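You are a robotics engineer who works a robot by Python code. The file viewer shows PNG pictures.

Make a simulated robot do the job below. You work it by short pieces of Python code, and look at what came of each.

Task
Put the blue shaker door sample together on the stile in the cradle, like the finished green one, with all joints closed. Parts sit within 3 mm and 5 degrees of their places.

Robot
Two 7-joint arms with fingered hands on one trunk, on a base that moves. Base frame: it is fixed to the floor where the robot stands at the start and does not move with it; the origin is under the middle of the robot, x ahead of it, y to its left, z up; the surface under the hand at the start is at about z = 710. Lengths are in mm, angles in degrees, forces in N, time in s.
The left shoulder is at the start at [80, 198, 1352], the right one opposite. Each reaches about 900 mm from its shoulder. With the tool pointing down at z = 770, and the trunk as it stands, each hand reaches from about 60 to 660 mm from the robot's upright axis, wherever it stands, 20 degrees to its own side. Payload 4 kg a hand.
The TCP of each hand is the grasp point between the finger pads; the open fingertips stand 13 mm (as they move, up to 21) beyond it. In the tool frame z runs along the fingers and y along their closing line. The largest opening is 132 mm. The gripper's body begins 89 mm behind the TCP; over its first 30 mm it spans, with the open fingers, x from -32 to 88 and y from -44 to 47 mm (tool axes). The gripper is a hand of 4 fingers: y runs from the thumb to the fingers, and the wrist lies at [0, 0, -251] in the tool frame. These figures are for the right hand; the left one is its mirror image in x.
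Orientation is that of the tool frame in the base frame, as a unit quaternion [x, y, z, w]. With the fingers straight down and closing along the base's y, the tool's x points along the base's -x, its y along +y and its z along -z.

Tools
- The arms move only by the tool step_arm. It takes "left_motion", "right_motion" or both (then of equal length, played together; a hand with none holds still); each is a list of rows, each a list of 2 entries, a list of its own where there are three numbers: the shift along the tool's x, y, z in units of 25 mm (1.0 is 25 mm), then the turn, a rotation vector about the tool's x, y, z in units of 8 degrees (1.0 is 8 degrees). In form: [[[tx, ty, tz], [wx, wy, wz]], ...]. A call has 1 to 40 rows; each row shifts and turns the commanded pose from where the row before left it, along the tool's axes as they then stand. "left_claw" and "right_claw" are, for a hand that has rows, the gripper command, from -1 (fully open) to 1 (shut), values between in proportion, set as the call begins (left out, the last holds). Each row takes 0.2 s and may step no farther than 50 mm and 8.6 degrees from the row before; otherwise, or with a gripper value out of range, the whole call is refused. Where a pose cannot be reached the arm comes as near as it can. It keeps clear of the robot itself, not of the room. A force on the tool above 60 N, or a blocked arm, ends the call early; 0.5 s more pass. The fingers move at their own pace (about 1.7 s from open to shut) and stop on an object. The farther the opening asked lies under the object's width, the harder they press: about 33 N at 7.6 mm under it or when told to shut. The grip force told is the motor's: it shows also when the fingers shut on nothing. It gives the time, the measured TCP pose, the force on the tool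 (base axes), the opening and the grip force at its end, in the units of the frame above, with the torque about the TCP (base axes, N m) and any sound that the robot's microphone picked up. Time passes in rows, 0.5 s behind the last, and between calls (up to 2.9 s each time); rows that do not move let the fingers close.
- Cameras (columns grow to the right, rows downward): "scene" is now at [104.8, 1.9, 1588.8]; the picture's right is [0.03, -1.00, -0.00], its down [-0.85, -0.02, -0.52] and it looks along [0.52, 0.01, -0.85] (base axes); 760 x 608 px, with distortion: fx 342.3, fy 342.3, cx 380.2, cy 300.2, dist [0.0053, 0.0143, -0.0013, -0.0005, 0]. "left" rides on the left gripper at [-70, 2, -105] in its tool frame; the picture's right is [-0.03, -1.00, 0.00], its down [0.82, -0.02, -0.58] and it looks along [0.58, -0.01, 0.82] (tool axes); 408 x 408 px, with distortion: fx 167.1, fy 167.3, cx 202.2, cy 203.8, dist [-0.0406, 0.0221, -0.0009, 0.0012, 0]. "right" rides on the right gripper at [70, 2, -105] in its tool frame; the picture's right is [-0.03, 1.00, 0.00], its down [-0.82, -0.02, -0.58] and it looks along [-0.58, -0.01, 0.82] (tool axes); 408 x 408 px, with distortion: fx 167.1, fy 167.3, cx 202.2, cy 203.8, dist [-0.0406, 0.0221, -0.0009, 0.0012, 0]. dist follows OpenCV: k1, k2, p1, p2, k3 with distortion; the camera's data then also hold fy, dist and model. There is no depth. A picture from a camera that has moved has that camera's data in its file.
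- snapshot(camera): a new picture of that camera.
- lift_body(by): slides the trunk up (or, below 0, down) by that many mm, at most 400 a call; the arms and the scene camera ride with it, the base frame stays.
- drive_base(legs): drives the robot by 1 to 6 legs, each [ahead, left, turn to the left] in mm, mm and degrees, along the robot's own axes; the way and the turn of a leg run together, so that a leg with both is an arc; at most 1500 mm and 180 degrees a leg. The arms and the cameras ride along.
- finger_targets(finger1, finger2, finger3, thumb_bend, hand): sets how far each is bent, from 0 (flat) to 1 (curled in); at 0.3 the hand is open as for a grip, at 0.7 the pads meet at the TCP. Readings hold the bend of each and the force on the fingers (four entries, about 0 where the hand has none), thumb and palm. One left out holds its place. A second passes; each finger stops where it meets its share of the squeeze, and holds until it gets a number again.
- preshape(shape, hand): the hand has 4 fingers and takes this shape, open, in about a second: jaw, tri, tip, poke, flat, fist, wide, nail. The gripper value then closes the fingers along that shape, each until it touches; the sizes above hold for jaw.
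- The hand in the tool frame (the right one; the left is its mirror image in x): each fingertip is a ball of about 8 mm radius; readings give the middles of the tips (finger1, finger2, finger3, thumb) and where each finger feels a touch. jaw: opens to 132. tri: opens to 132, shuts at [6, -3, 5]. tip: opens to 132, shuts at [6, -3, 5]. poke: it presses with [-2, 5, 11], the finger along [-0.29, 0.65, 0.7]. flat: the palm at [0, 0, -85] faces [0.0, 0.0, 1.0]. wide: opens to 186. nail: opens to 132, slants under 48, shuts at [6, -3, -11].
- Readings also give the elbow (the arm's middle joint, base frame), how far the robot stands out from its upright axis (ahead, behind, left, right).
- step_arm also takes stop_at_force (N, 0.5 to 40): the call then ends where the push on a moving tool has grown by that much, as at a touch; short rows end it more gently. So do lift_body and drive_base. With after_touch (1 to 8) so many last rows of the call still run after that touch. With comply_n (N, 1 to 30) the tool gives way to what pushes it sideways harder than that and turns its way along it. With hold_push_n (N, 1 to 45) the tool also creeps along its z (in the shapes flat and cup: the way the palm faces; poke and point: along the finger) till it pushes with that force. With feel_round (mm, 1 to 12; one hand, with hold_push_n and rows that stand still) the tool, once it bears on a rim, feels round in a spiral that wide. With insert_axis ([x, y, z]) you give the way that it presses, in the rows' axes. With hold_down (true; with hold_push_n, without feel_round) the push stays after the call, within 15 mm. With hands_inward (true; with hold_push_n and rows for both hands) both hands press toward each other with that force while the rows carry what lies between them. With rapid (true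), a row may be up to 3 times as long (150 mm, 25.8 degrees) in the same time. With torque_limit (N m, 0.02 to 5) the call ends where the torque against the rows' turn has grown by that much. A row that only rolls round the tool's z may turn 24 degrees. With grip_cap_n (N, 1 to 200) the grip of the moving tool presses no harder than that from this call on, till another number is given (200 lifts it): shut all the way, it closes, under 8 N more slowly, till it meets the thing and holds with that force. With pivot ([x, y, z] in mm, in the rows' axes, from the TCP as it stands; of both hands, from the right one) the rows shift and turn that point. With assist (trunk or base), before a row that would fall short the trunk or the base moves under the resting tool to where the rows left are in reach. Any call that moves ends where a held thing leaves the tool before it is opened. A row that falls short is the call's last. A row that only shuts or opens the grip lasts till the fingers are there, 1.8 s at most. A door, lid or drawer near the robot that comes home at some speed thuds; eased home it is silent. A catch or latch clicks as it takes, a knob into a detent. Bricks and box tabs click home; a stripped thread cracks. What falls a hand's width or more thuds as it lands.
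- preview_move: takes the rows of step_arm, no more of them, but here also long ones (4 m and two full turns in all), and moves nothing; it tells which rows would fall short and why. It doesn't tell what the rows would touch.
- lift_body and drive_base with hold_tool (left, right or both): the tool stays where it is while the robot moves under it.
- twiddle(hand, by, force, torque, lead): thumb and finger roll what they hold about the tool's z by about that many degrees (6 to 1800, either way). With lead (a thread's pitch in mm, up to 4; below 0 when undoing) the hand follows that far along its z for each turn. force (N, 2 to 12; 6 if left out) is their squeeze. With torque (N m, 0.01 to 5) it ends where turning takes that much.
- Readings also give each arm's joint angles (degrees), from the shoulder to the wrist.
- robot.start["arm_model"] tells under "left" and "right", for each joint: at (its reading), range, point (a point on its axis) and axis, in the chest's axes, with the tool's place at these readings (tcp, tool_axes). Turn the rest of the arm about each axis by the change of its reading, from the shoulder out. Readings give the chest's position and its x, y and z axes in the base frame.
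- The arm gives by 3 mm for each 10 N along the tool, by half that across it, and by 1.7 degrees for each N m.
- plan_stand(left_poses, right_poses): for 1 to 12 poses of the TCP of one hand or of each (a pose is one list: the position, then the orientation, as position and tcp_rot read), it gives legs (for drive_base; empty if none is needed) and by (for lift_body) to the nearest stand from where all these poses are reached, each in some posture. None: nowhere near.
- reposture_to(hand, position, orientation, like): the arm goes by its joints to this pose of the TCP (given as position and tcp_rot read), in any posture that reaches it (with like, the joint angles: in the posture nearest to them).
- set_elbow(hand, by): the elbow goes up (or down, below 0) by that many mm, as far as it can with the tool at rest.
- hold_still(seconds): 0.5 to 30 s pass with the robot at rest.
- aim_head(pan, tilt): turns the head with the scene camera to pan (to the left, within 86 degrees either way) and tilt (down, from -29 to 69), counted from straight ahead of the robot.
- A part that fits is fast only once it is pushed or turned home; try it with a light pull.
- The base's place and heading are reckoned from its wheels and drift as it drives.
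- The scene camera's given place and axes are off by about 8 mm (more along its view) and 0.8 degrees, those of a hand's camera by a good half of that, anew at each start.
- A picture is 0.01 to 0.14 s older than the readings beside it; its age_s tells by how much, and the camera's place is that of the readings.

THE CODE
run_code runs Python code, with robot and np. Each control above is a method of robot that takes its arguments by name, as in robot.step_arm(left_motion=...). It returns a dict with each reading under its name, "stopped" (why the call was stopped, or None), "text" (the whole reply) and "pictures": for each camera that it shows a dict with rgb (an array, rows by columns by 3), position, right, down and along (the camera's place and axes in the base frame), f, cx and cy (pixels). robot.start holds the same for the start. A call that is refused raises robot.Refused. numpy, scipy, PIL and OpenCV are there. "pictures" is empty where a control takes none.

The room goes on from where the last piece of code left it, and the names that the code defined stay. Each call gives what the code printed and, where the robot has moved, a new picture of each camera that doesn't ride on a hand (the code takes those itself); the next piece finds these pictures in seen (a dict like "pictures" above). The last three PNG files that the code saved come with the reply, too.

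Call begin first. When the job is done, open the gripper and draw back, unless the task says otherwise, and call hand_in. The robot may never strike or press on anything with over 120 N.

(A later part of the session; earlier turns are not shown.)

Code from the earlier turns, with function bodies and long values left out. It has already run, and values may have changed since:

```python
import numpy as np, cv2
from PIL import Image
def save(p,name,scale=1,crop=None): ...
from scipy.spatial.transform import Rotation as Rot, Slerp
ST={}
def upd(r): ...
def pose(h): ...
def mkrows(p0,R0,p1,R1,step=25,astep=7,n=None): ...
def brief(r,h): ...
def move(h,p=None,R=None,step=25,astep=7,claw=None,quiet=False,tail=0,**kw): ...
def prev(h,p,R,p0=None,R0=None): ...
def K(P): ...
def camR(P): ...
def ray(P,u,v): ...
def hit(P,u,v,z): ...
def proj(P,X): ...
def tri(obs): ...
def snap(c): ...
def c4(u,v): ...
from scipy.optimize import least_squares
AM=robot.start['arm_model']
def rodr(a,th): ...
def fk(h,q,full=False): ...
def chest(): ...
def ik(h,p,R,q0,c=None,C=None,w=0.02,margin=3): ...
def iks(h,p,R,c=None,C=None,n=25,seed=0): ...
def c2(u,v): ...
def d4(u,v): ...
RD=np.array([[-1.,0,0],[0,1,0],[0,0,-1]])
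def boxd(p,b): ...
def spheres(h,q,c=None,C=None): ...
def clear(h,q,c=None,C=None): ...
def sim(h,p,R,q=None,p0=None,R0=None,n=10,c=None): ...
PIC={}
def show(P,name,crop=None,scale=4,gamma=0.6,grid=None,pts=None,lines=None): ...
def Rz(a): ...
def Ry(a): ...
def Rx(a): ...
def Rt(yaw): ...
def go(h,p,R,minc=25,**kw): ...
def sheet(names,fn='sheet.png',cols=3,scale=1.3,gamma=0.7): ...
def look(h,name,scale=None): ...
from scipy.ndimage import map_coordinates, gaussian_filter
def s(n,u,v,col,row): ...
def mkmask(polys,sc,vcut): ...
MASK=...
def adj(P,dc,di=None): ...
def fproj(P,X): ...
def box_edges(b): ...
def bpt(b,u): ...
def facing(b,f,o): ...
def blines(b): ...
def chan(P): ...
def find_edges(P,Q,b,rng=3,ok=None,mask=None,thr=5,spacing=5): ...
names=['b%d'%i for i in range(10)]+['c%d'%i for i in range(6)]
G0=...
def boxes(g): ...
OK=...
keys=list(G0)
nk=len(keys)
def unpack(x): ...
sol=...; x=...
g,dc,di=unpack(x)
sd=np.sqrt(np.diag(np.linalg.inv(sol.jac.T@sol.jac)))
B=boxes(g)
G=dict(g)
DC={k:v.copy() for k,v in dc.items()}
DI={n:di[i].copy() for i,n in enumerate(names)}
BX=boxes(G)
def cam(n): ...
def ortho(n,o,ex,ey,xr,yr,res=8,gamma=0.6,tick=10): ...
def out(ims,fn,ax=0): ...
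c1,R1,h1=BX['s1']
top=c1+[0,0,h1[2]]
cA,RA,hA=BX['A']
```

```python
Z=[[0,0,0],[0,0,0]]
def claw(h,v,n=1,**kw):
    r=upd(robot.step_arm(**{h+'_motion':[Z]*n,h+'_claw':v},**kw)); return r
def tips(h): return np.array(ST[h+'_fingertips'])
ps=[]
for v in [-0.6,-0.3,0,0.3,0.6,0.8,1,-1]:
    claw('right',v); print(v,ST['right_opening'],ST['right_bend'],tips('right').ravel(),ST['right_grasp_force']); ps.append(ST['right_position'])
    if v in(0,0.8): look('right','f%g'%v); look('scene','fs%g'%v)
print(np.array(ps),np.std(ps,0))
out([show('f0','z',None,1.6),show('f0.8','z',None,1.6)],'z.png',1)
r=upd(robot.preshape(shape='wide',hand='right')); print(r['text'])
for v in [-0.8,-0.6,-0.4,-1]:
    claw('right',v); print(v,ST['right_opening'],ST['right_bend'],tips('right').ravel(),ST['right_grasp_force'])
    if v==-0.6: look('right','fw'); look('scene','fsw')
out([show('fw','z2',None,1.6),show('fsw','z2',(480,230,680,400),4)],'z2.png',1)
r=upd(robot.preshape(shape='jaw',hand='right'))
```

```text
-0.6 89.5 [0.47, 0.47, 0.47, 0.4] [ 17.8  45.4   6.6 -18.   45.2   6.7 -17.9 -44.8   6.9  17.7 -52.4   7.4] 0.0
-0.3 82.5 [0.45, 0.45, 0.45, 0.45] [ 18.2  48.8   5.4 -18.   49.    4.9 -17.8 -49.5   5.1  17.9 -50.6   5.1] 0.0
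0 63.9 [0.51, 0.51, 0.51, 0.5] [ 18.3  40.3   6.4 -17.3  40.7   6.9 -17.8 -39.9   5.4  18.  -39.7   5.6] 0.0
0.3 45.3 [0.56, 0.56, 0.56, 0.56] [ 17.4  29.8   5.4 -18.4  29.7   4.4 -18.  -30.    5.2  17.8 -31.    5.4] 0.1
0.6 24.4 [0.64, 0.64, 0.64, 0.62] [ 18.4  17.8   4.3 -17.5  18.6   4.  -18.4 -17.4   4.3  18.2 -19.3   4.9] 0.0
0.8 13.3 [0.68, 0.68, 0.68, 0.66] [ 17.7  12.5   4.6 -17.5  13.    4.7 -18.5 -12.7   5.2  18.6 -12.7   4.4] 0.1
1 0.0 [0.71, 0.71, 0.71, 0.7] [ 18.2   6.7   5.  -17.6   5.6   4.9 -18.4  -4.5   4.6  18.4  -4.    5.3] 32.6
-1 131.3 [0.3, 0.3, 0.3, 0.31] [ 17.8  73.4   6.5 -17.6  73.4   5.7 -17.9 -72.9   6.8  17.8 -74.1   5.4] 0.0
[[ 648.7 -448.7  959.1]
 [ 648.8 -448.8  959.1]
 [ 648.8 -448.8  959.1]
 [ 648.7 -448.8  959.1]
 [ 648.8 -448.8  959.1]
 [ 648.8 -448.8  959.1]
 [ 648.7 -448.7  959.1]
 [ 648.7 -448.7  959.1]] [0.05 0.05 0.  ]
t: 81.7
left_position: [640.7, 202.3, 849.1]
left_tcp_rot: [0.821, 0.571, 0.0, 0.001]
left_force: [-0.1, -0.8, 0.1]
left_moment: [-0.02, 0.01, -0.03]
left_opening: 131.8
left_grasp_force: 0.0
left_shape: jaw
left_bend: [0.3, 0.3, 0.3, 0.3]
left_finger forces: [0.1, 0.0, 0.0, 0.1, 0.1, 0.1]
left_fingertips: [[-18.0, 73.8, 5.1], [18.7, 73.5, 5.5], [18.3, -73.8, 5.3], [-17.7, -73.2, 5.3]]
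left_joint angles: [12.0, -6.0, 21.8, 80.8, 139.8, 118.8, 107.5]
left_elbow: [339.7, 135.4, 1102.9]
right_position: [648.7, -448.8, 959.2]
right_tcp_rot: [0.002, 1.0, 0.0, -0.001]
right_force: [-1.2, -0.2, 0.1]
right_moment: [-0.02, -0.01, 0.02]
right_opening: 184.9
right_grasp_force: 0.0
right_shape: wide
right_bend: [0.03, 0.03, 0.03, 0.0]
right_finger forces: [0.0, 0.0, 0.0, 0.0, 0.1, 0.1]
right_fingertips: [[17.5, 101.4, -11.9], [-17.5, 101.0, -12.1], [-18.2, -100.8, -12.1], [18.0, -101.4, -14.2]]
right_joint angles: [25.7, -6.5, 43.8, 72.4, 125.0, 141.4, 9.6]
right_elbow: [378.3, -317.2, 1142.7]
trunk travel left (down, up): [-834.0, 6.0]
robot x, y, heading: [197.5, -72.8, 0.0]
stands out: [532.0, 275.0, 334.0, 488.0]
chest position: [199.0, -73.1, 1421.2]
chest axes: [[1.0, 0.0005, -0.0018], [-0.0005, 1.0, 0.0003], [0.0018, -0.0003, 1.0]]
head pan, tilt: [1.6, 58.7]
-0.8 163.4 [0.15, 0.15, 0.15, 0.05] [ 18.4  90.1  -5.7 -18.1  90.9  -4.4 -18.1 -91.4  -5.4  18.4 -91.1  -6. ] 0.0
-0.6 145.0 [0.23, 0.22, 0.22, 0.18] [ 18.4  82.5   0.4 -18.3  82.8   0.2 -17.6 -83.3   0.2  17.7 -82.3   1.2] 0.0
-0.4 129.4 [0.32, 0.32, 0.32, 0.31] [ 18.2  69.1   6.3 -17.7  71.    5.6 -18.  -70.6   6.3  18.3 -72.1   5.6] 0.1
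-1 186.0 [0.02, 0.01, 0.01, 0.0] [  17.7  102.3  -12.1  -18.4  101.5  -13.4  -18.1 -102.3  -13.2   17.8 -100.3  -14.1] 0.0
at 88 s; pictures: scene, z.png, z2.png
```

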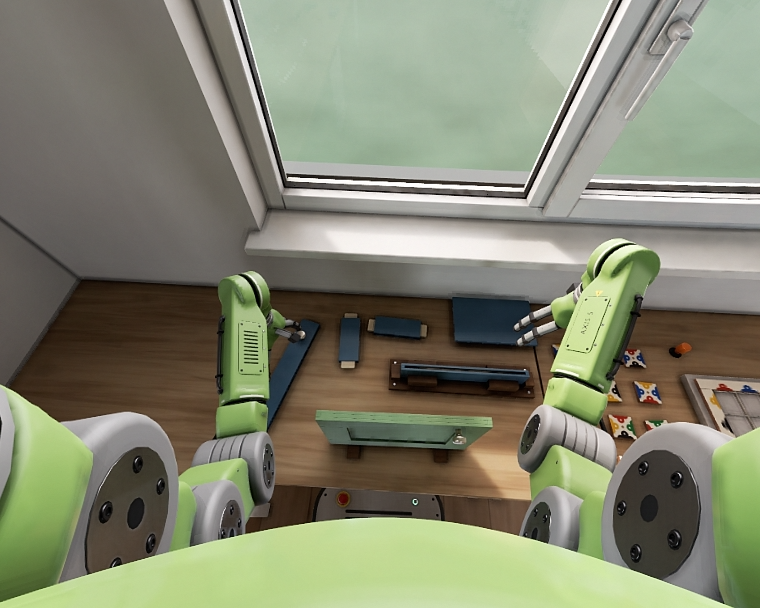

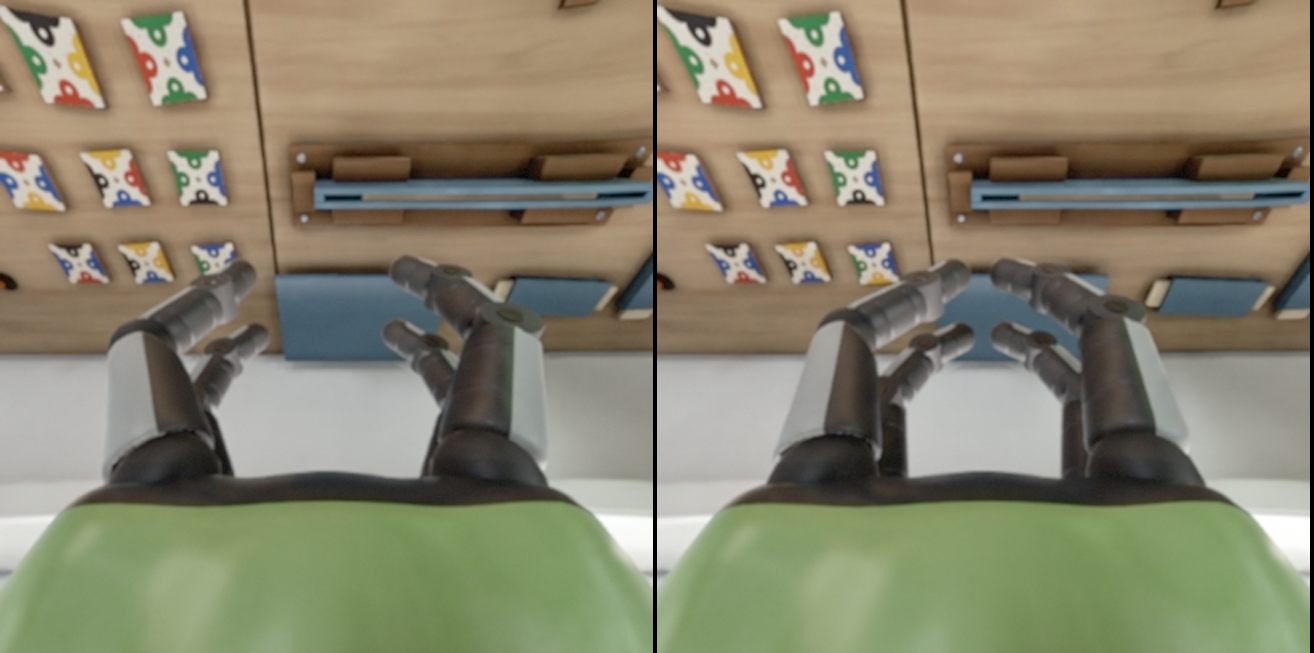

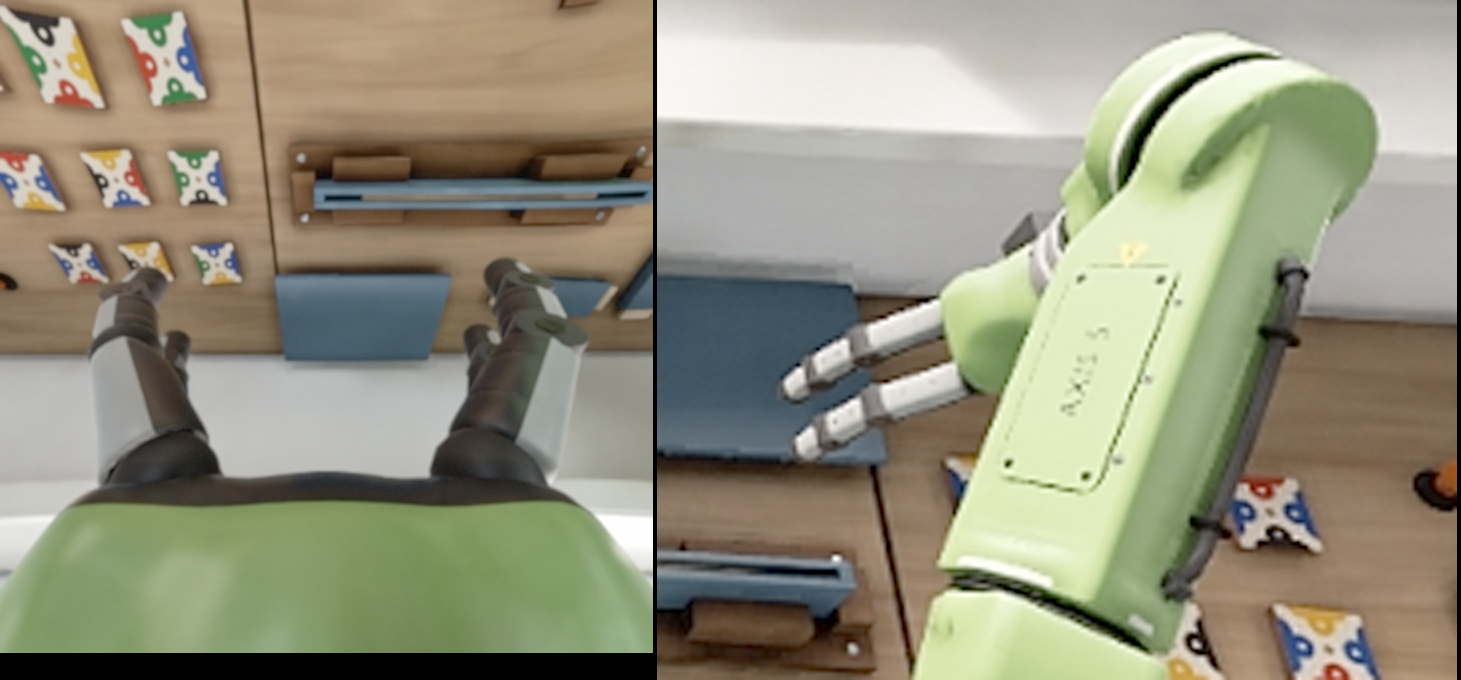

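```python
def T4(p,R): M=np.eye(4); M[:3,:3]=R; M[:3,3]=p; return M
def frame(x=None,y=None,z=None):
    if x is None: x=np.cross(y,z)
    if y is None: y=np.cross(z,x)
    if z is None: z=np.cross(x,y)
    return np.stack([x,y,z],1).astype(float)
def Tp(h): return T4(*pose(h))
def jm(h,q):
    rg=np.array(AM[h]['range']); return np.minimum(q-rg[:,0],rg[:,1]-q)
import time
QL0=np.array([-15,-5,35,70,135,110,0.]); QR0=np.array([-10,-10,45,70,125,135,0.])
def ik6(h,p,R,q0,c=None):
    # solve with J7 free (returns J7 wrapped)
    old=AM[h]['range'][6]; AM[h]['range'][6]=[-720,720]
    q,e=ik(h,p,R,q0,c); AM[h]['range'][6]=old
    q[6]=(q[6]+180)%360-180
    return q,e
def armd(qL,qR,c=None):
    a=spheres('left',qL,c); b=spheres('right',qR,c)
    A=np.array([s[1] for s in a]);Bb=np.array([s[1] for s in b])
    return (np.linalg.norm(A[:,None]-Bb[None],axis=2)-np.array([s[2] for s in a])[:,None]-np.array([s[2] for s in b])[None]).min()
def dirv(az,el): az,el=np.radians([az,el]); return np.array([np.cos(el)*np.cos(az),np.cos(el)*np.sin(az),np.sin(el)])
# which pointing directions can each hand take at a few places
t0=time.time()
for h,q0,p in[('left',QL0,[680,-100,1050]),('left',QL0,[720,-150,1150]),('right',QR0,[680,-100,1050]),('right',QR0,[620,-100,950])]:
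    print(h,p)
    for el in(-75,-60,-45,-30,-15,0,15):
        row=''
        for az in range(-180,180,20):
            z=dirv(az,el); y=np.cross(z,[0,0,1.]); y/=np.linalg.norm(y)
            q,e=ik6(h,p,frame(y=y,z=z),q0)
            row+='%4s'%('.' if e>2 else ('x' if min(v[0] for v in clear(h,q).values())<25 else int(jm(h,q)[[0,4,5]].min())))
        print('%4d'%el,row)
    print('    ',''.join('%4d'%a for a in range(-180,180,20)))
print(time.time()-t0)
```

```text
left [680, -100, 1050]
 -75   11   9  10  12  15  19  22  24  23  20  14   7   3   3   3  20  16  13
 -60    3   5   5  11   7   4   6  15  29  40  30  17   3   3   3   4   .   .
 -45    .   .   3   3   .   .   .   .  21  45  45  26   6   4   .   .   .   .
 -30    .   .   3   .   .   .   .   .  19  53  50  33   9   4   .   .   .   .
 -15    .   .   .   .   .   .   .   .  30  52  46  37  10   .   .   .   .   .
   0    .   .   .   .   .   .  55  63  67  50  45  37   7   .   .   .   .   .
  15    .   .   .   .   .   .   x   x   .   x   x   x   .   .   .   .   .   .
     -180-160-140-120-100 -80 -60 -40 -20   0  20  40  60  80 100 120 140 160
left [720, -150, 1150]
 -75    5   6   4   4   5   7   8   9   7   4   3   3   3   3   3   4   .   3
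 -60    .   .   3   4  11  13  18  28  29  24  16   5   3   3   .   .   3   3
 -45    .   .   4   3   .   .   .  10  32  45  32  17   3   .   .   .   .   .
 -30    .   .   3   .   .   .   .   .  26  56  47  27   3   .   .   .   .   .
 -15    .   .   .   .   .   .   .   .  27  52  47  35   6   .   .   .   .   .
   0    .   .   .   .   .   .   .   .  44  51  46  39   6   .   .   .   .   .
  15    .   .   .   .   .   .  45  39  65  53  47  38   .   .   .   .   .   .
     -180-160-140-120-100 -80 -60 -40 -20   0  20  40  60  80 100 120 140 160
right [680, -100, 1050]
 -75    3   3   3   3   4  11  18  25  31  36  29  23   3   3   3   3   3   3
 -60    .   .   .   .   3  11  22  33  45  34  19   7  12  12   7   4   3   3
 -45   16   3  12   .   .  11  24  40  57  36  10   .   .   .   3   5   3   .
 -30    .   .   .   .  15   8  25  44  55  46   4   .   .   .   .   .   .   .
 -15    .   .   .   .   .   .  23  46  51  60  14   .   .   .   .   .   .   .
   0    .   .   .   .   .   .  17  43  49  58  80  58   .   .   .   .   .   .
  15    .   .   .   .   .   .   3   x   x   x   x   x   .   .   .   .   .   .
     -180-160-140-120-100 -80 -60 -40 -20   0  20  40  60  80 100 120 140 160
right [620, -100, 950]
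 -75    3   3   6  11  16  23  31  38  36  28  21  15  21  22  18   9   3   3
 -60    3   3   3   3  10  19  31  43  44  30  14   3   .   .   6  10   4   3
 -45    4   3   3   3   7  16  29  45  54  39  10   .   .   .   .   4   3   3
 -30    .   .   .   .   7  13  26  44   x   x   x   .   .   .   .   .   3   .
 -15    .   .   .   .   .   .   x   x   x   x   x   x   .   .   .   .   .   .
   0    .   .   .   .   .   .   x   x   x   x   x   x   .   .   .   .   .   .
  15    .   .   .   .   .   .   .   x   x   x   x   x   .   .   .   .   .   .
     -180-160-140-120-100 -80 -60 -40 -20   0  20  40  60  80 100 120 140 160
26.251583099365234
at 88 s; pictures: none, as the robot has not moved
```

```python
def Rp(az,el,roll=0):
    # pointing direction az,el ; at el=-90,roll=0 equals Rt(az)
    return Rz(az)@Ry(-(90+el))@RD@Rz(roll)
def simpath(h,wps,q=None,T0=None,c=None):
    q=ST[h+'_joint angles'] if q is None else q
    p0,R0=pose(h) if T0 is None else T0
    for p,R in wps:
        q=sim(h,p,R,q,p0,R0,8,c); p0,R0=np.array(p,float),R
    return q
def prevpath(h,wps):
    p0,R0=pose(h); rows=[]
    for p,R in wps:
        rows+=mkrows(p0,R0,np.array(p,float),R,step=60,astep=15); p0,R0=np.array(p,float),R
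    r=robot.preview_move(**{h+'_motion':rows}); print(len(rows),r['text'].split('\n')[0]); return r
WL=[([700,200,880],Rt(0)),([700,260,900],Rp(30,-60)),([730,290,930],Rp(25,-25)),([740,260,960],Rp(15,0)),([710,100,960],Rp(-20,0))]
q=sim('left',[640,200,880],Rt(120)); qL=simpath('left',WL,q,([640,200,880],Rt(120)))
qR=simpath('right',[([680,-200,1040],Rt(40)),([715,98,1080],Rt(70)),([715,98,1040],Rt(70))])
print(armd(qL,qR))
_=prevpath('left',[([640,200,880],Rt(120))]+WL)
_=prevpath('right',[([680,-200,1040],Rt(40)),([715,98,1080],Rt(70)),([715,98,1040],Rt(70))])
```

```text
sim left [640. 200. 880.] q [ 12. -13.  38.  74. 138. 123. -24.] maxerr 0 {}
sim left [700. 200. 880.] q [  10.   -5.   45.   53.  142.  114. -138.] maxerr 0 {'sill': (64, 'cam')}
sim left [700. 260. 900.] q [ 13. -23.  40.  81. 148.  81. -95.] maxerr 0 {'sill': (72, 'cam')}
sim left [730. 290. 930.] q [ 16. -26.  24.  87. 150.  25. -70.] maxerr 0 {'green': (75, 'fa')}
sim left [740. 260. 960.] q [ 18.  -8. -14.  94. -14.  20.  93.] maxerr 0 {'green': (54, 'fa')}
sim left [710. 100. 960.] q [ 17. -11. -15.  98. -80.  48. 139.] maxerr 0 {'green': (53, 'fa')}
sim right [ 680. -200. 1040.] q [-10. -13.  66.  63. 111. 159.  -9.] maxerr 0 {}
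sim right [ 715.   98. 1080.] q [-40.  38.  30.  42. 124. 142.   4.] maxerr 0 {}
sim right [ 715.   98. 1040.] q [-40.  38.  24.  44. 130. 135.  10.] maxerr 0 {}
104.30484265595936
28 left hand would fall short: row 25 (row 25: the arm can't take that pose from this posture; short by 19.0 mm and 13.0 degrees; another posture of the arm reaches the last pose; with assist the robot looks for a place from which the rows are in reach)
12 every row is in reach
at 88 s; pictures: scene
```

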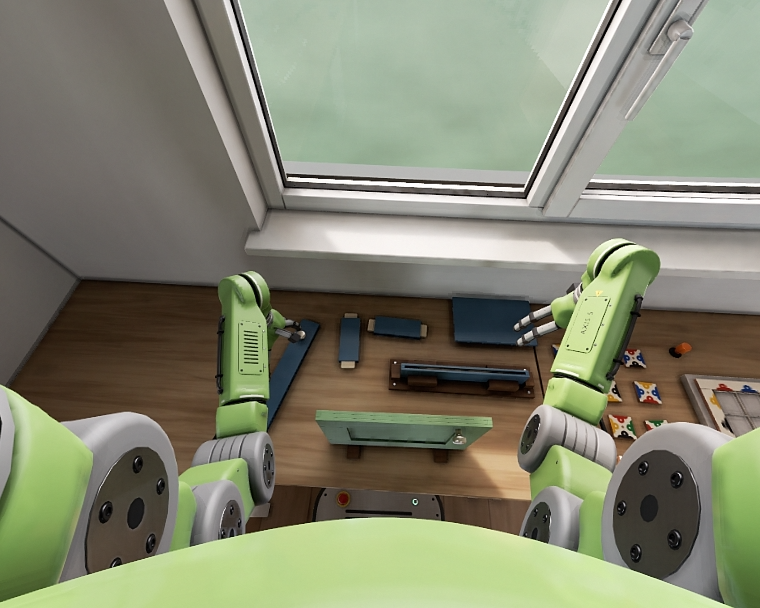

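```python
def wp(w,az,el,roll=0): return (np.array(w,float)+251*dirv(az,el),Rp(az,el,roll))
WL=[([680,200,880],Rt(0)),wp([590,220,1110],40,-65),wp([520,220,1040],50,-35),wp([490,215,980],48,0),wp([480,205,950],20,15),wp([475,190,950],-5,12),([710,100,960],Rp(-20,0))]
for w in WL: print(w[0])
q=sim('left',[640,200,880],Rt(120)); qL=simpath('left',WL,q,([640,200,880],Rt(120)))
def prevpath(h,wps,astep=25):
    p0,R0=pose(h); rows=[]
    for p,R in wps:
        rows+=mkrows(p0,R0,np.array(p,float),R,step=80,astep=astep); p0,R0=np.array(p,float),R
    r=robot.preview_move(**{h+'_motion':rows}); print(len(rows),r['text'].split('\n')[0]); return r
r=prevpath('left',[([640,200,880],Rt(120))]+WL); print({k:v for k,v in r.items() if k!='text'})
```

```text
[680, 200, 880]
[671.26 288.19 882.52]
[652.16 377.5  896.03]
[657.95 401.53 980.  ]
[ 707.83  287.92 1014.96]
[ 719.58  168.6  1002.19]
[710, 100, 960]
sim left [640. 200. 880.] q [ 12. -13.  38.  74. 138. 123. -24.] maxerr 0 {}
sim left [680. 200. 880.] q [  11.  -10.   47.   57.  142.  116. -139.] maxerr 0 {}
sim left [671.26 288.19 882.52] q [ 17. -23.  40.  79. 145.  86. -91.] maxerr 0 {}
sim left [652.16 377.5  896.03] q [ 21. -27.  26.  86. 130.  46. -54.] maxerr 0 {}
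sim left [657.95 401.53 980.  ] q [ 23. -16.   1.  91.  54.  33.  22.] maxerr 0 {'green': (69, 'fa')}
sim left [ 707.83  287.92 1014.96] q [ 22. -13.  -6.  89. -13.  40.  82.] maxerr 0 {'green': (61, 'fa')}
sim left [ 719.58  168.6  1002.19] q [ 18. -15.  -5.  90. -49.  46. 114.] maxerr 0 {'green': (54, 'fa')}
sim left [710. 100. 960.] q [ 17. -17.  -3.  92. -80.  48. 139.] maxerr 0 {'green': (53, 'fa')}
23 every row is in reach
{'stopped': None, 'every row is in reach': '', 'left fingertips at the last pose, as now bent (base frame)': [[741.0, 167.0, 978.0], [741.0, 167.0, 942.0], [691.0, 27.0, 941.0], [691.0, 27.0, 977.0]], 'pictures': {}}
at 88 s; pictures: scene
```

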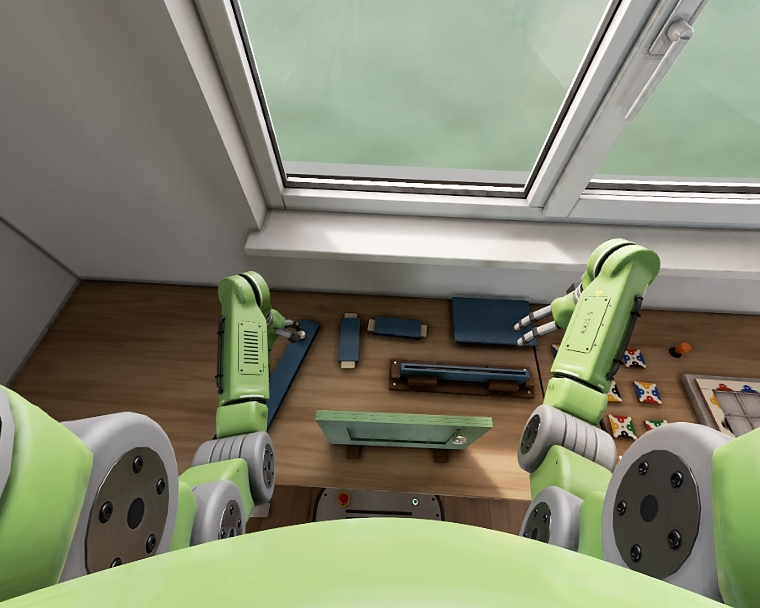

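```python
r=upd(robot.lift_body(by=-45)); print(r['stopped'],r['chest position'])
go('left',[660,160,850],Rt(120),quiet=True)
gA=cA-30*RA[:,0]
go('left',[gA[0],gA[1],800],Rt(G['aa']),claw=-0.27,tail=4)
go('left',[gA[0],gA[1],765],Rt(G['aa']),tail=2)
look('left','p0'); show(cam('p0'),'p0',None,2.5,lines=blines(BX['A']))
print(tips('left'))
```

```text
None [199.3, -73.2, 1380.4]
left p [706.5  32.2 801.5] F [0.4 0.2 0.6] M [-0.02  0.    0.04] open 83.5 gf 0.1 stop None
   err [0.9  0.22 1.5 ] ang 0.3 J [-12.0, 1.2, 35.2, 51.9, 146.4, 106.5, -110.0]
   clearance (40, 'green', 'fa0')
left p [704.6  32.2 764.7] F [-0.4  0.3 -0.1] M [0.   0.   0.01] open 83.5 gf 0.1 stop None
   err [-1.    0.22 -0.3 ] ang 0.3 J [-12.1, 5.3, 28.9, 47.9, 150.1, 98.5, -106.2]
   clearance (28, 'green', 'fa0')
[[-18.1  50.8   6.2]
 [ 17.9  50.3   5.7]
 [ 17.8 -49.9   5.9]
 [-18.2 -50.8   5.3]]
at 99 s; pictures: scene, p0.png
```

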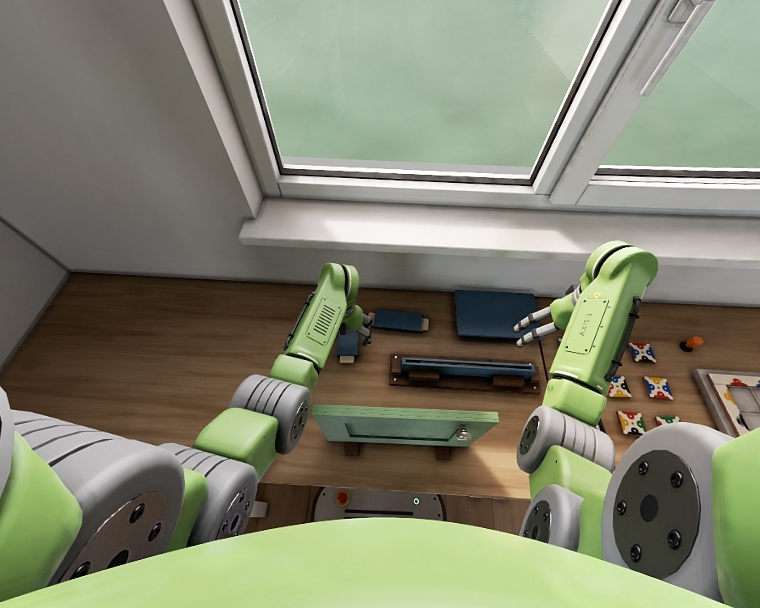

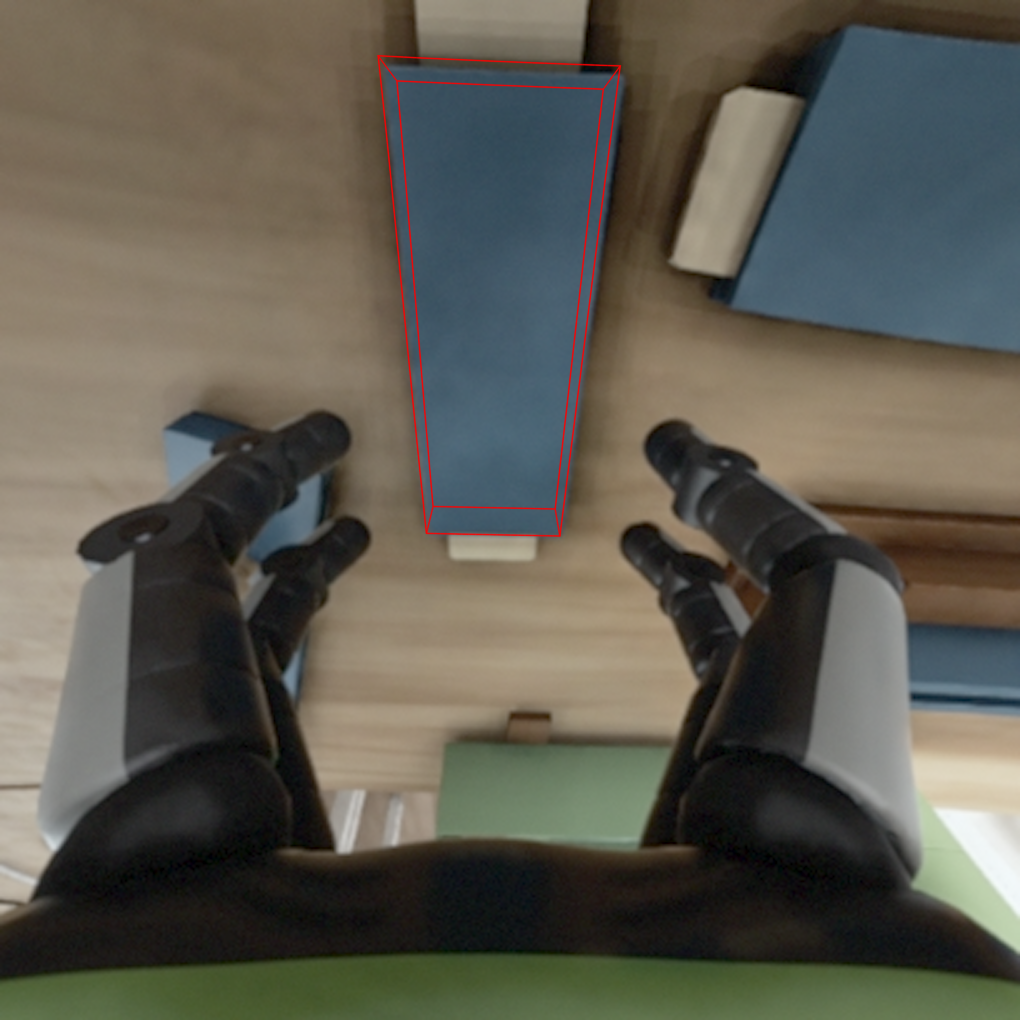

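```python
c,C=chest()
for dz in(0,15,30): sim('left',[gA[0],gA[1],722],Rt(G['aa']),c=c+[0,0,dz])
r=upd(robot.set_elbow(hand='left',by=40)); print(r['stopped'],r['left_joint angles'],r['left_elbow'],r['left_position'],clear('left',ST['left_joint angles']))
sim('left',[gA[0],gA[1],722],Rt(G['aa']))
```

```text
sim left [705.6   31.98 722.  ] q [ -12.   11.   21.   42.  154.   88. -102.] maxerr 0 {'green': (18, 'fa0')}
sim left [705.6   31.98 722.  ] q [ -12.   14.   17.   39.  156.   84. -100.] maxerr 0 {'green': (29, 'fa0')}
sim left [705.6   31.98 722.  ] q [-12.  18.  13.  36. 158.  79. -98.] maxerr 0 {'green': (42, 'fa0')}
None [-12.1, 4.2, 38.7, 31.4, 154.3, 88.4, -102.0] [427.3, 93.1, 1134.9] [705.9, 31.4, 763.8] {'green': (55, 'fa0'), 'sill': (86, 'cam'), 'wall': (101, 'cam'), 'window': (186, 'cam'), 'table': (132, 'wr')}
sim left [705.6   31.98 722.  ] q [-12.  14.  26.  26. 158.  78. -98.] maxerr 0 {'green': (46, 'fa0')}
at 100 s; pictures: scene
```

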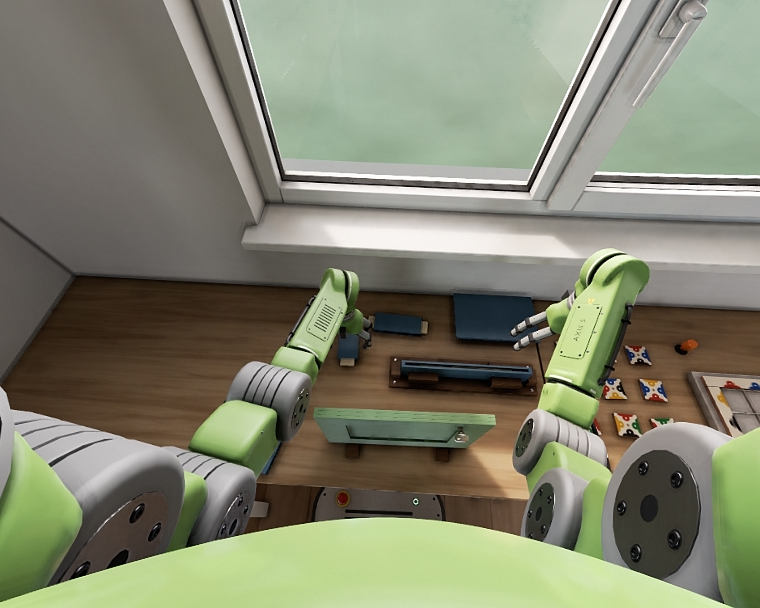

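```python
def rel(h,d,rot=None,step=10,tail=0,quiet=False,claw=None,**kw):
    p0,R0=pose(h); R1=R0 if rot is None else rot@R0
    rows=mkrows(p0,R0,p0+np.array(d,float),R1,step,5)+[Z]*tail
    a={h+'_motion':rows}
    if claw is not None: a[h+'_claw']=claw
    r=upd(robot.step_arm(**a,**kw))
    if not quiet: brief(r,h)
    return r
def ff(h): print('   fingers',ST[h+'_finger forces'],'tips',tips(h).ravel())
rel('left',[0,0,-32],step=10)
r=rel('left',[0,0,-16],step=1,stop_at_force=3); ff('left'); print(r['text'][:400]); print(clear('left',ST['left_joint angles']))
```

```text
left p [705.7  32.3 732.9] F [ 0.2 -0.3  0. ] M [-0.01 -0.02 -0.02] open 83.5 gf 0.1 stop None
left p [706.4  31.2 725.5] F [0.7 0.7 0.1] M [ 0.02  0.03 -0.01] open 83.6 gf 0.1 stop stopped in row 11 (left hand): the force on the tool changed by as much as was asked; the commanded pose now lies on the row's line, as far along as the tool got
   fingers [0.2, 0.1, 0.1, 0.1, 0.1, 0.0] tips [-18.1  50.8   6.2  17.9  50.3   5.7  17.8 -49.9   5.9 -18.2 -50.8   5.3]
t: 104.1
left_position: [706.4, 31.2, 725.5]
left_tcp_rot: [-0.017, 1.0, -0.002, 0.0]
left_force: [0.7, 0.7, 0.1]
left_moment: [0.02, 0.03, -0.01]
left_opening: 83.6
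left_grasp_force: 0.1
left_shape: jaw
left_bend: [0.45, 0.45, 0.45, 0.45]
left_finger forces: [0.2, 0.1, 0.1, 0.1, 0.1, 0.0]
left_fingertips: [[-18.1, 50.8, 6.2], [17.9, 50.3, 5.7], [17.8, -49.9, 5.9], [-18.2, -50.8, 5.3]]
left_joint 
{'green': (38, 'fa0'), 'sill': (97, 'fa'), 'wall': (100, 'cam'), 'window': (185, 'cam'), 'table': (90, 'wr')}
at 104 s; pictures: scene
```

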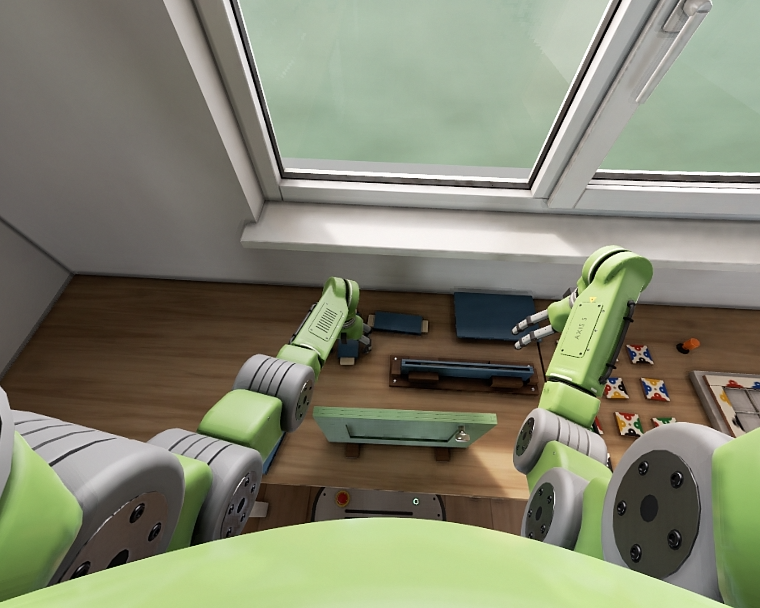

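```python
rel('left',[0,0,1.0],step=1)
claw('left',0.0,2)
r=claw('left',1,3); brief(r,'left'); ff('left')
look('left','p1')
rel('left',[0,0,40],step=8,tail=2); ff('left')
look('left','p2')
out([show(cam('p1'),'z',None,1.8,lines=blines(BX['A'])),show('p2','z',None,1.8)],'z.png',1)
```

```text
left p [704.5  33.1 724.6] F [ 0.6 -0.2  0.8] M [-0.02  0.02 -0.03] open 83.6 gf 0.2 stop None
left p [704.3  33.1 724.1] F [-0.6  0.3  0.7] M [ 0.03 -0.02  0.04] open 49.9 gf 32.7 stop None
   fingers [31.3, 31.7, 26.7, 0.0, 27.7, 0.0] tips [-17.7  32.6   5.   18.2  33.5   4.9  18.3 -32.    4.8 -17.6 -32.1   5.8]
left p [704.7  33.2 767. ] F [ 0.   0.4 -0.4] M [0.02 0.07 0.02] open 49.9 gf 32.8 stop None
   fingers [35.2, 35.6, 28.5, 0.0, 30.8, 0.1] tips [-17.7  32.6   5.   18.2  33.5   4.9  18.3 -32.    4.8 -17.8 -32.1   4.2]
at 110 s; pictures: scene, z.png
```

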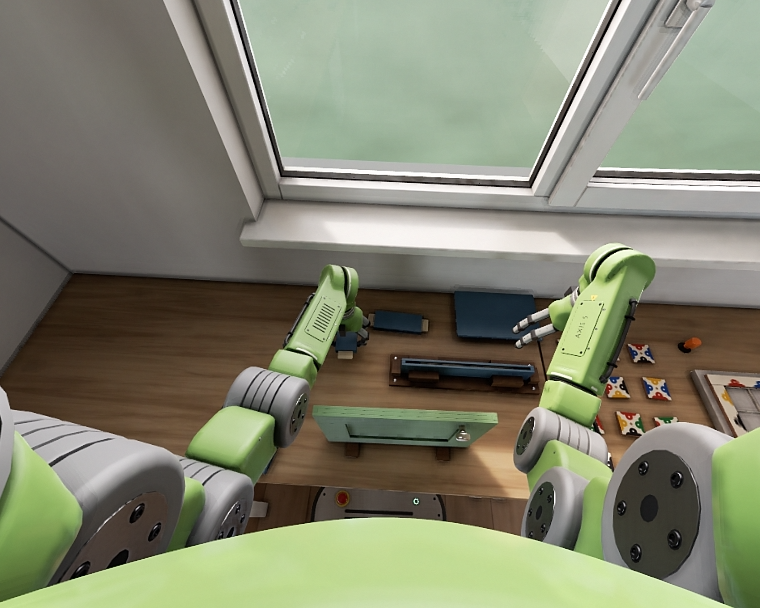

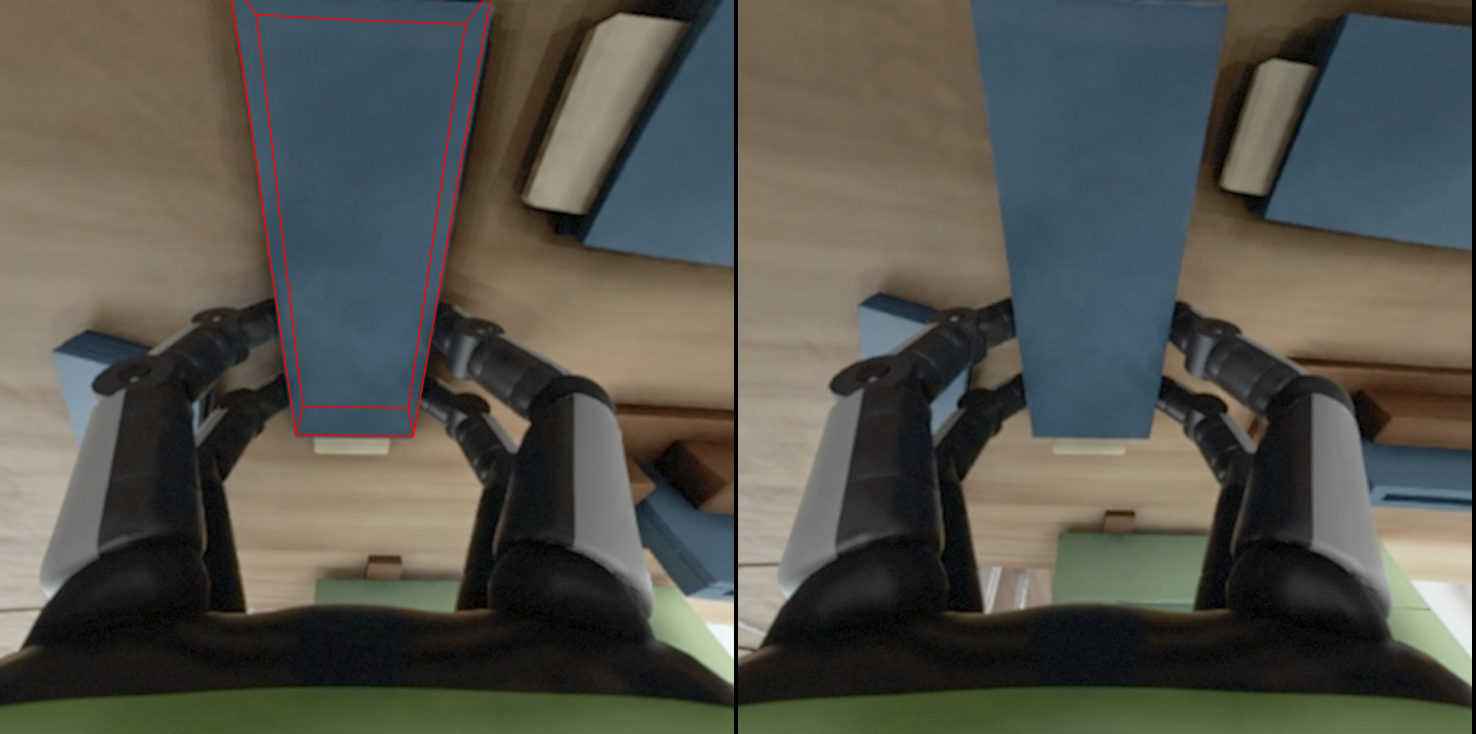

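```python
for n,P in PIC.items():
    if 'tcp' in P and P.get('hand')!='scene':
        p,Rr=P['tcp']; print(n,P['hand'],Rr.T@(P['position']-p), np.degrees(Rot.from_matrix(Rr.T@camR(P)).as_rotvec()))
rel('left',[0,0,60],step=20,quiet=True)
r=upd(robot.lift_body(by=40)); print(r['stopped'],r['chest position'])
go('left',[690,120,880],Rt(0))
r=prevpath('left',WL)
```

```text
a1 right [  70.      0.47 -104.5 ] [-27.37 -28.22  88.24]
a2 right [  69.8     1.86 -105.7 ] [-27.52 -28.25  88.18]
a3 right [  68.34    1.74 -105.49] [-27.29 -27.96  88.27]
b0 right [  69.4     0.87 -104.4 ] [-27.39 -28.12  88.03]
b1 right [  67.99    0.4  -105.44] [-27.45 -27.99  88.16]
b2 right [  69.62   -0.48 -105.22] [-27.25 -27.94  88.31]
b3 right [  68.95    3.01 -106.51] [-27.44 -28.17  88.47]
b4 right [  67.55    0.86 -105.81] [-27.38 -27.85  88.32]
b5 right [  69.51    1.71 -106.01] [-27.56 -27.97  88.39]
b6 right [  71.     0.5 -104. ] [-27.44 -28.15  88.33]
b7 right [  70.9    0.9 -103.7] [-27.42 -28.14  88.36]
b8 right [  69.87    1.92 -106.27] [-27.38 -28.06  88.18]
b9 right [  69.89    2.16 -104.66] [-27.47 -28.08  88.3 ]
c0 left [ -69.09    2.98 -103.49] [-27.21  28.13 -88.32]
c1 left [ -68.9     2.71 -105.23] [-27.44  28.   -88.45]
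c2 left [ -70.63    3.38 -104.39] [-27.49  27.92 -88.24]
c3 left [ -69.79    0.77 -105.34] [-27.37  28.01 -88.24]
c4 left [ -69.3     1.72 -102.74] [-27.37  28.2  -88.46]
c5 left [ -69.99    2.09 -105.26] [-27.19  28.14 -88.36]
f0 right [  69.91    1.42 -104.16] [-27.42 -28.07  88.21]
f0.8 right [  69.91    1.42 -104.16] [-27.41 -28.07  88.21]
fw right [  69.91    1.32 -104.16] [-27.42 -28.06  88.2 ]
p0 left [ -69.26    0.63 -103.65] [-27.34  27.82 -88.27]
p1 left [ -69.56    0.71 -105.05] [-27.25  27.96 -88.22]
p2 left [ -69.75    0.21 -103.55] [-27.34  27.95 -88.23]
None [200.2, -73.6, 1420.2]
left p [688.8 120.5 881.5] F [-0.1  0.8 -0.5] M [-0.02  0.02  0.03] open 49.7 gf 33.5 stop None
   err [-1.2  0.5  1.5] ang 0.2 J [-0.6, -14.0, 59.3, 45.4, 144.3, 110.1, -125.1]
13 every row is in reach
at 113 s; pictures: scene
```

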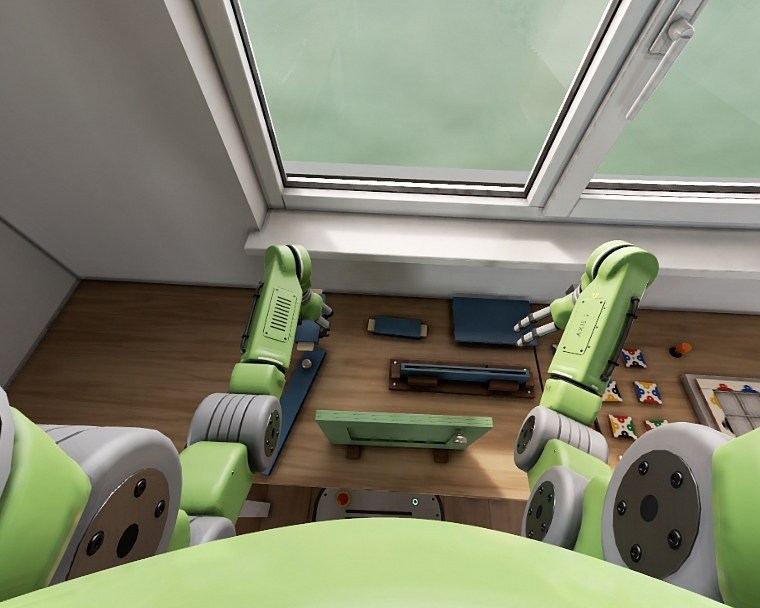

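```python
HE={'right':T4([69.7,1.6,-104.8],Rot.from_rotvec(np.radians([-27.39,-28.05,88.28])).as_matrix()),'left':T4([-69.7,1.6,-104.8],Rot.from_rotvec(np.radians([-27.39,28.05,-88.28])).as_matrix())}
def follow(h,wps,**kw):
    for p,R in wps:
        r=go(h,p,R,**kw)
        pp,RR=pose(h)
        if r['stopped'] or np.linalg.norm(pp-p)>8 or Rot.from_matrix(RR.T@R).magnitude()>0.04: raise Exception('short: '+str(r['stopped']))
follow('left',WL,step=25,astep=6)
look('left','p3'); show('p3','z',None,2)
look('scene','s4'); show('s4','z2',(180,220,480,460),4,0.8)
```

```text
left p [681.4 202.4 877.9] F [ 0.3 -0.9 -1.4] M [0.   0.02 0.  ] open 49.7 gf 33.6 stop None
   err [ 1.4  2.4 -2.1] ang 0.2 J [10.9, -14.2, 59.9, 44.5, 144.7, 109.4, -136.2]
left p [671.4 286.  881.8] F [-0.1  0.2 -1. ] M [-0.02  0.02 -0.01] open 49.7 gf 33.5 stop None
   err [ 0.14 -2.19 -0.72] ang 0.4 J [16.7, -29.0, 53.1, 68.2, 146.3, 82.2, -88.9]
left p [652.3 379.2 896.9] F [ 0.8  0.8 -1. ] M [-0.01 -0.02  0.02] open 49.6 gf 33.3 stop None
   err [0.14 1.7  0.87] ang 0.2 J [21.6, -32.4, 38.0, 77.4, 129.4, 44.4, -51.6]
left p [658.2 400.8 980.1] F [ 0.1 -0.2 -0.5] M [0.03 0.   0.01] open 49.6 gf 33.0 stop None
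   err [ 0.25 -0.73  0.1 ] ang 0.5 J [23.0, -19.7, 7.5, 87.9, 53.1, 33.2, 22.9]
left p [ 708.3  288.3 1016.8] F [-0.3 -0.4 -0.8] M [0.01 0.   0.02] open 49.4 gf 33.1 stop None
   err [0.47 0.38 1.84] ang 0.4 J [21.1, -15.5, -0.7, 86.9, -11.5, 40.0, 81.2]
left p [ 718.2  168.2 1001. ] F [ 0.2  0.  -0.5] M [-0.01  0.    0.04] open 49.4 gf 33.1 stop None
   err [-1.38 -0.4  -1.19] ang 0.3 J [18.9, -18.1, 0.9, 87.1, -50.9, 46.4, 114.9]
   clearance (55, 'green', 'fa')
left p [710.3  97.3 960.3] F [ 0.  -0.5 -0.9] M [-0.01  0.01  0.  ] open 49.4 gf 33.1 stop None
   err [ 0.3 -2.7  0.3] ang 0.5 J [17.0, -20.6, 4.3, 87.4, -78.7, 48.0, 137.1]
   clearance (52, 'green', 'fa')
at 124 s; pictures: scene, z.png, z2.png
```

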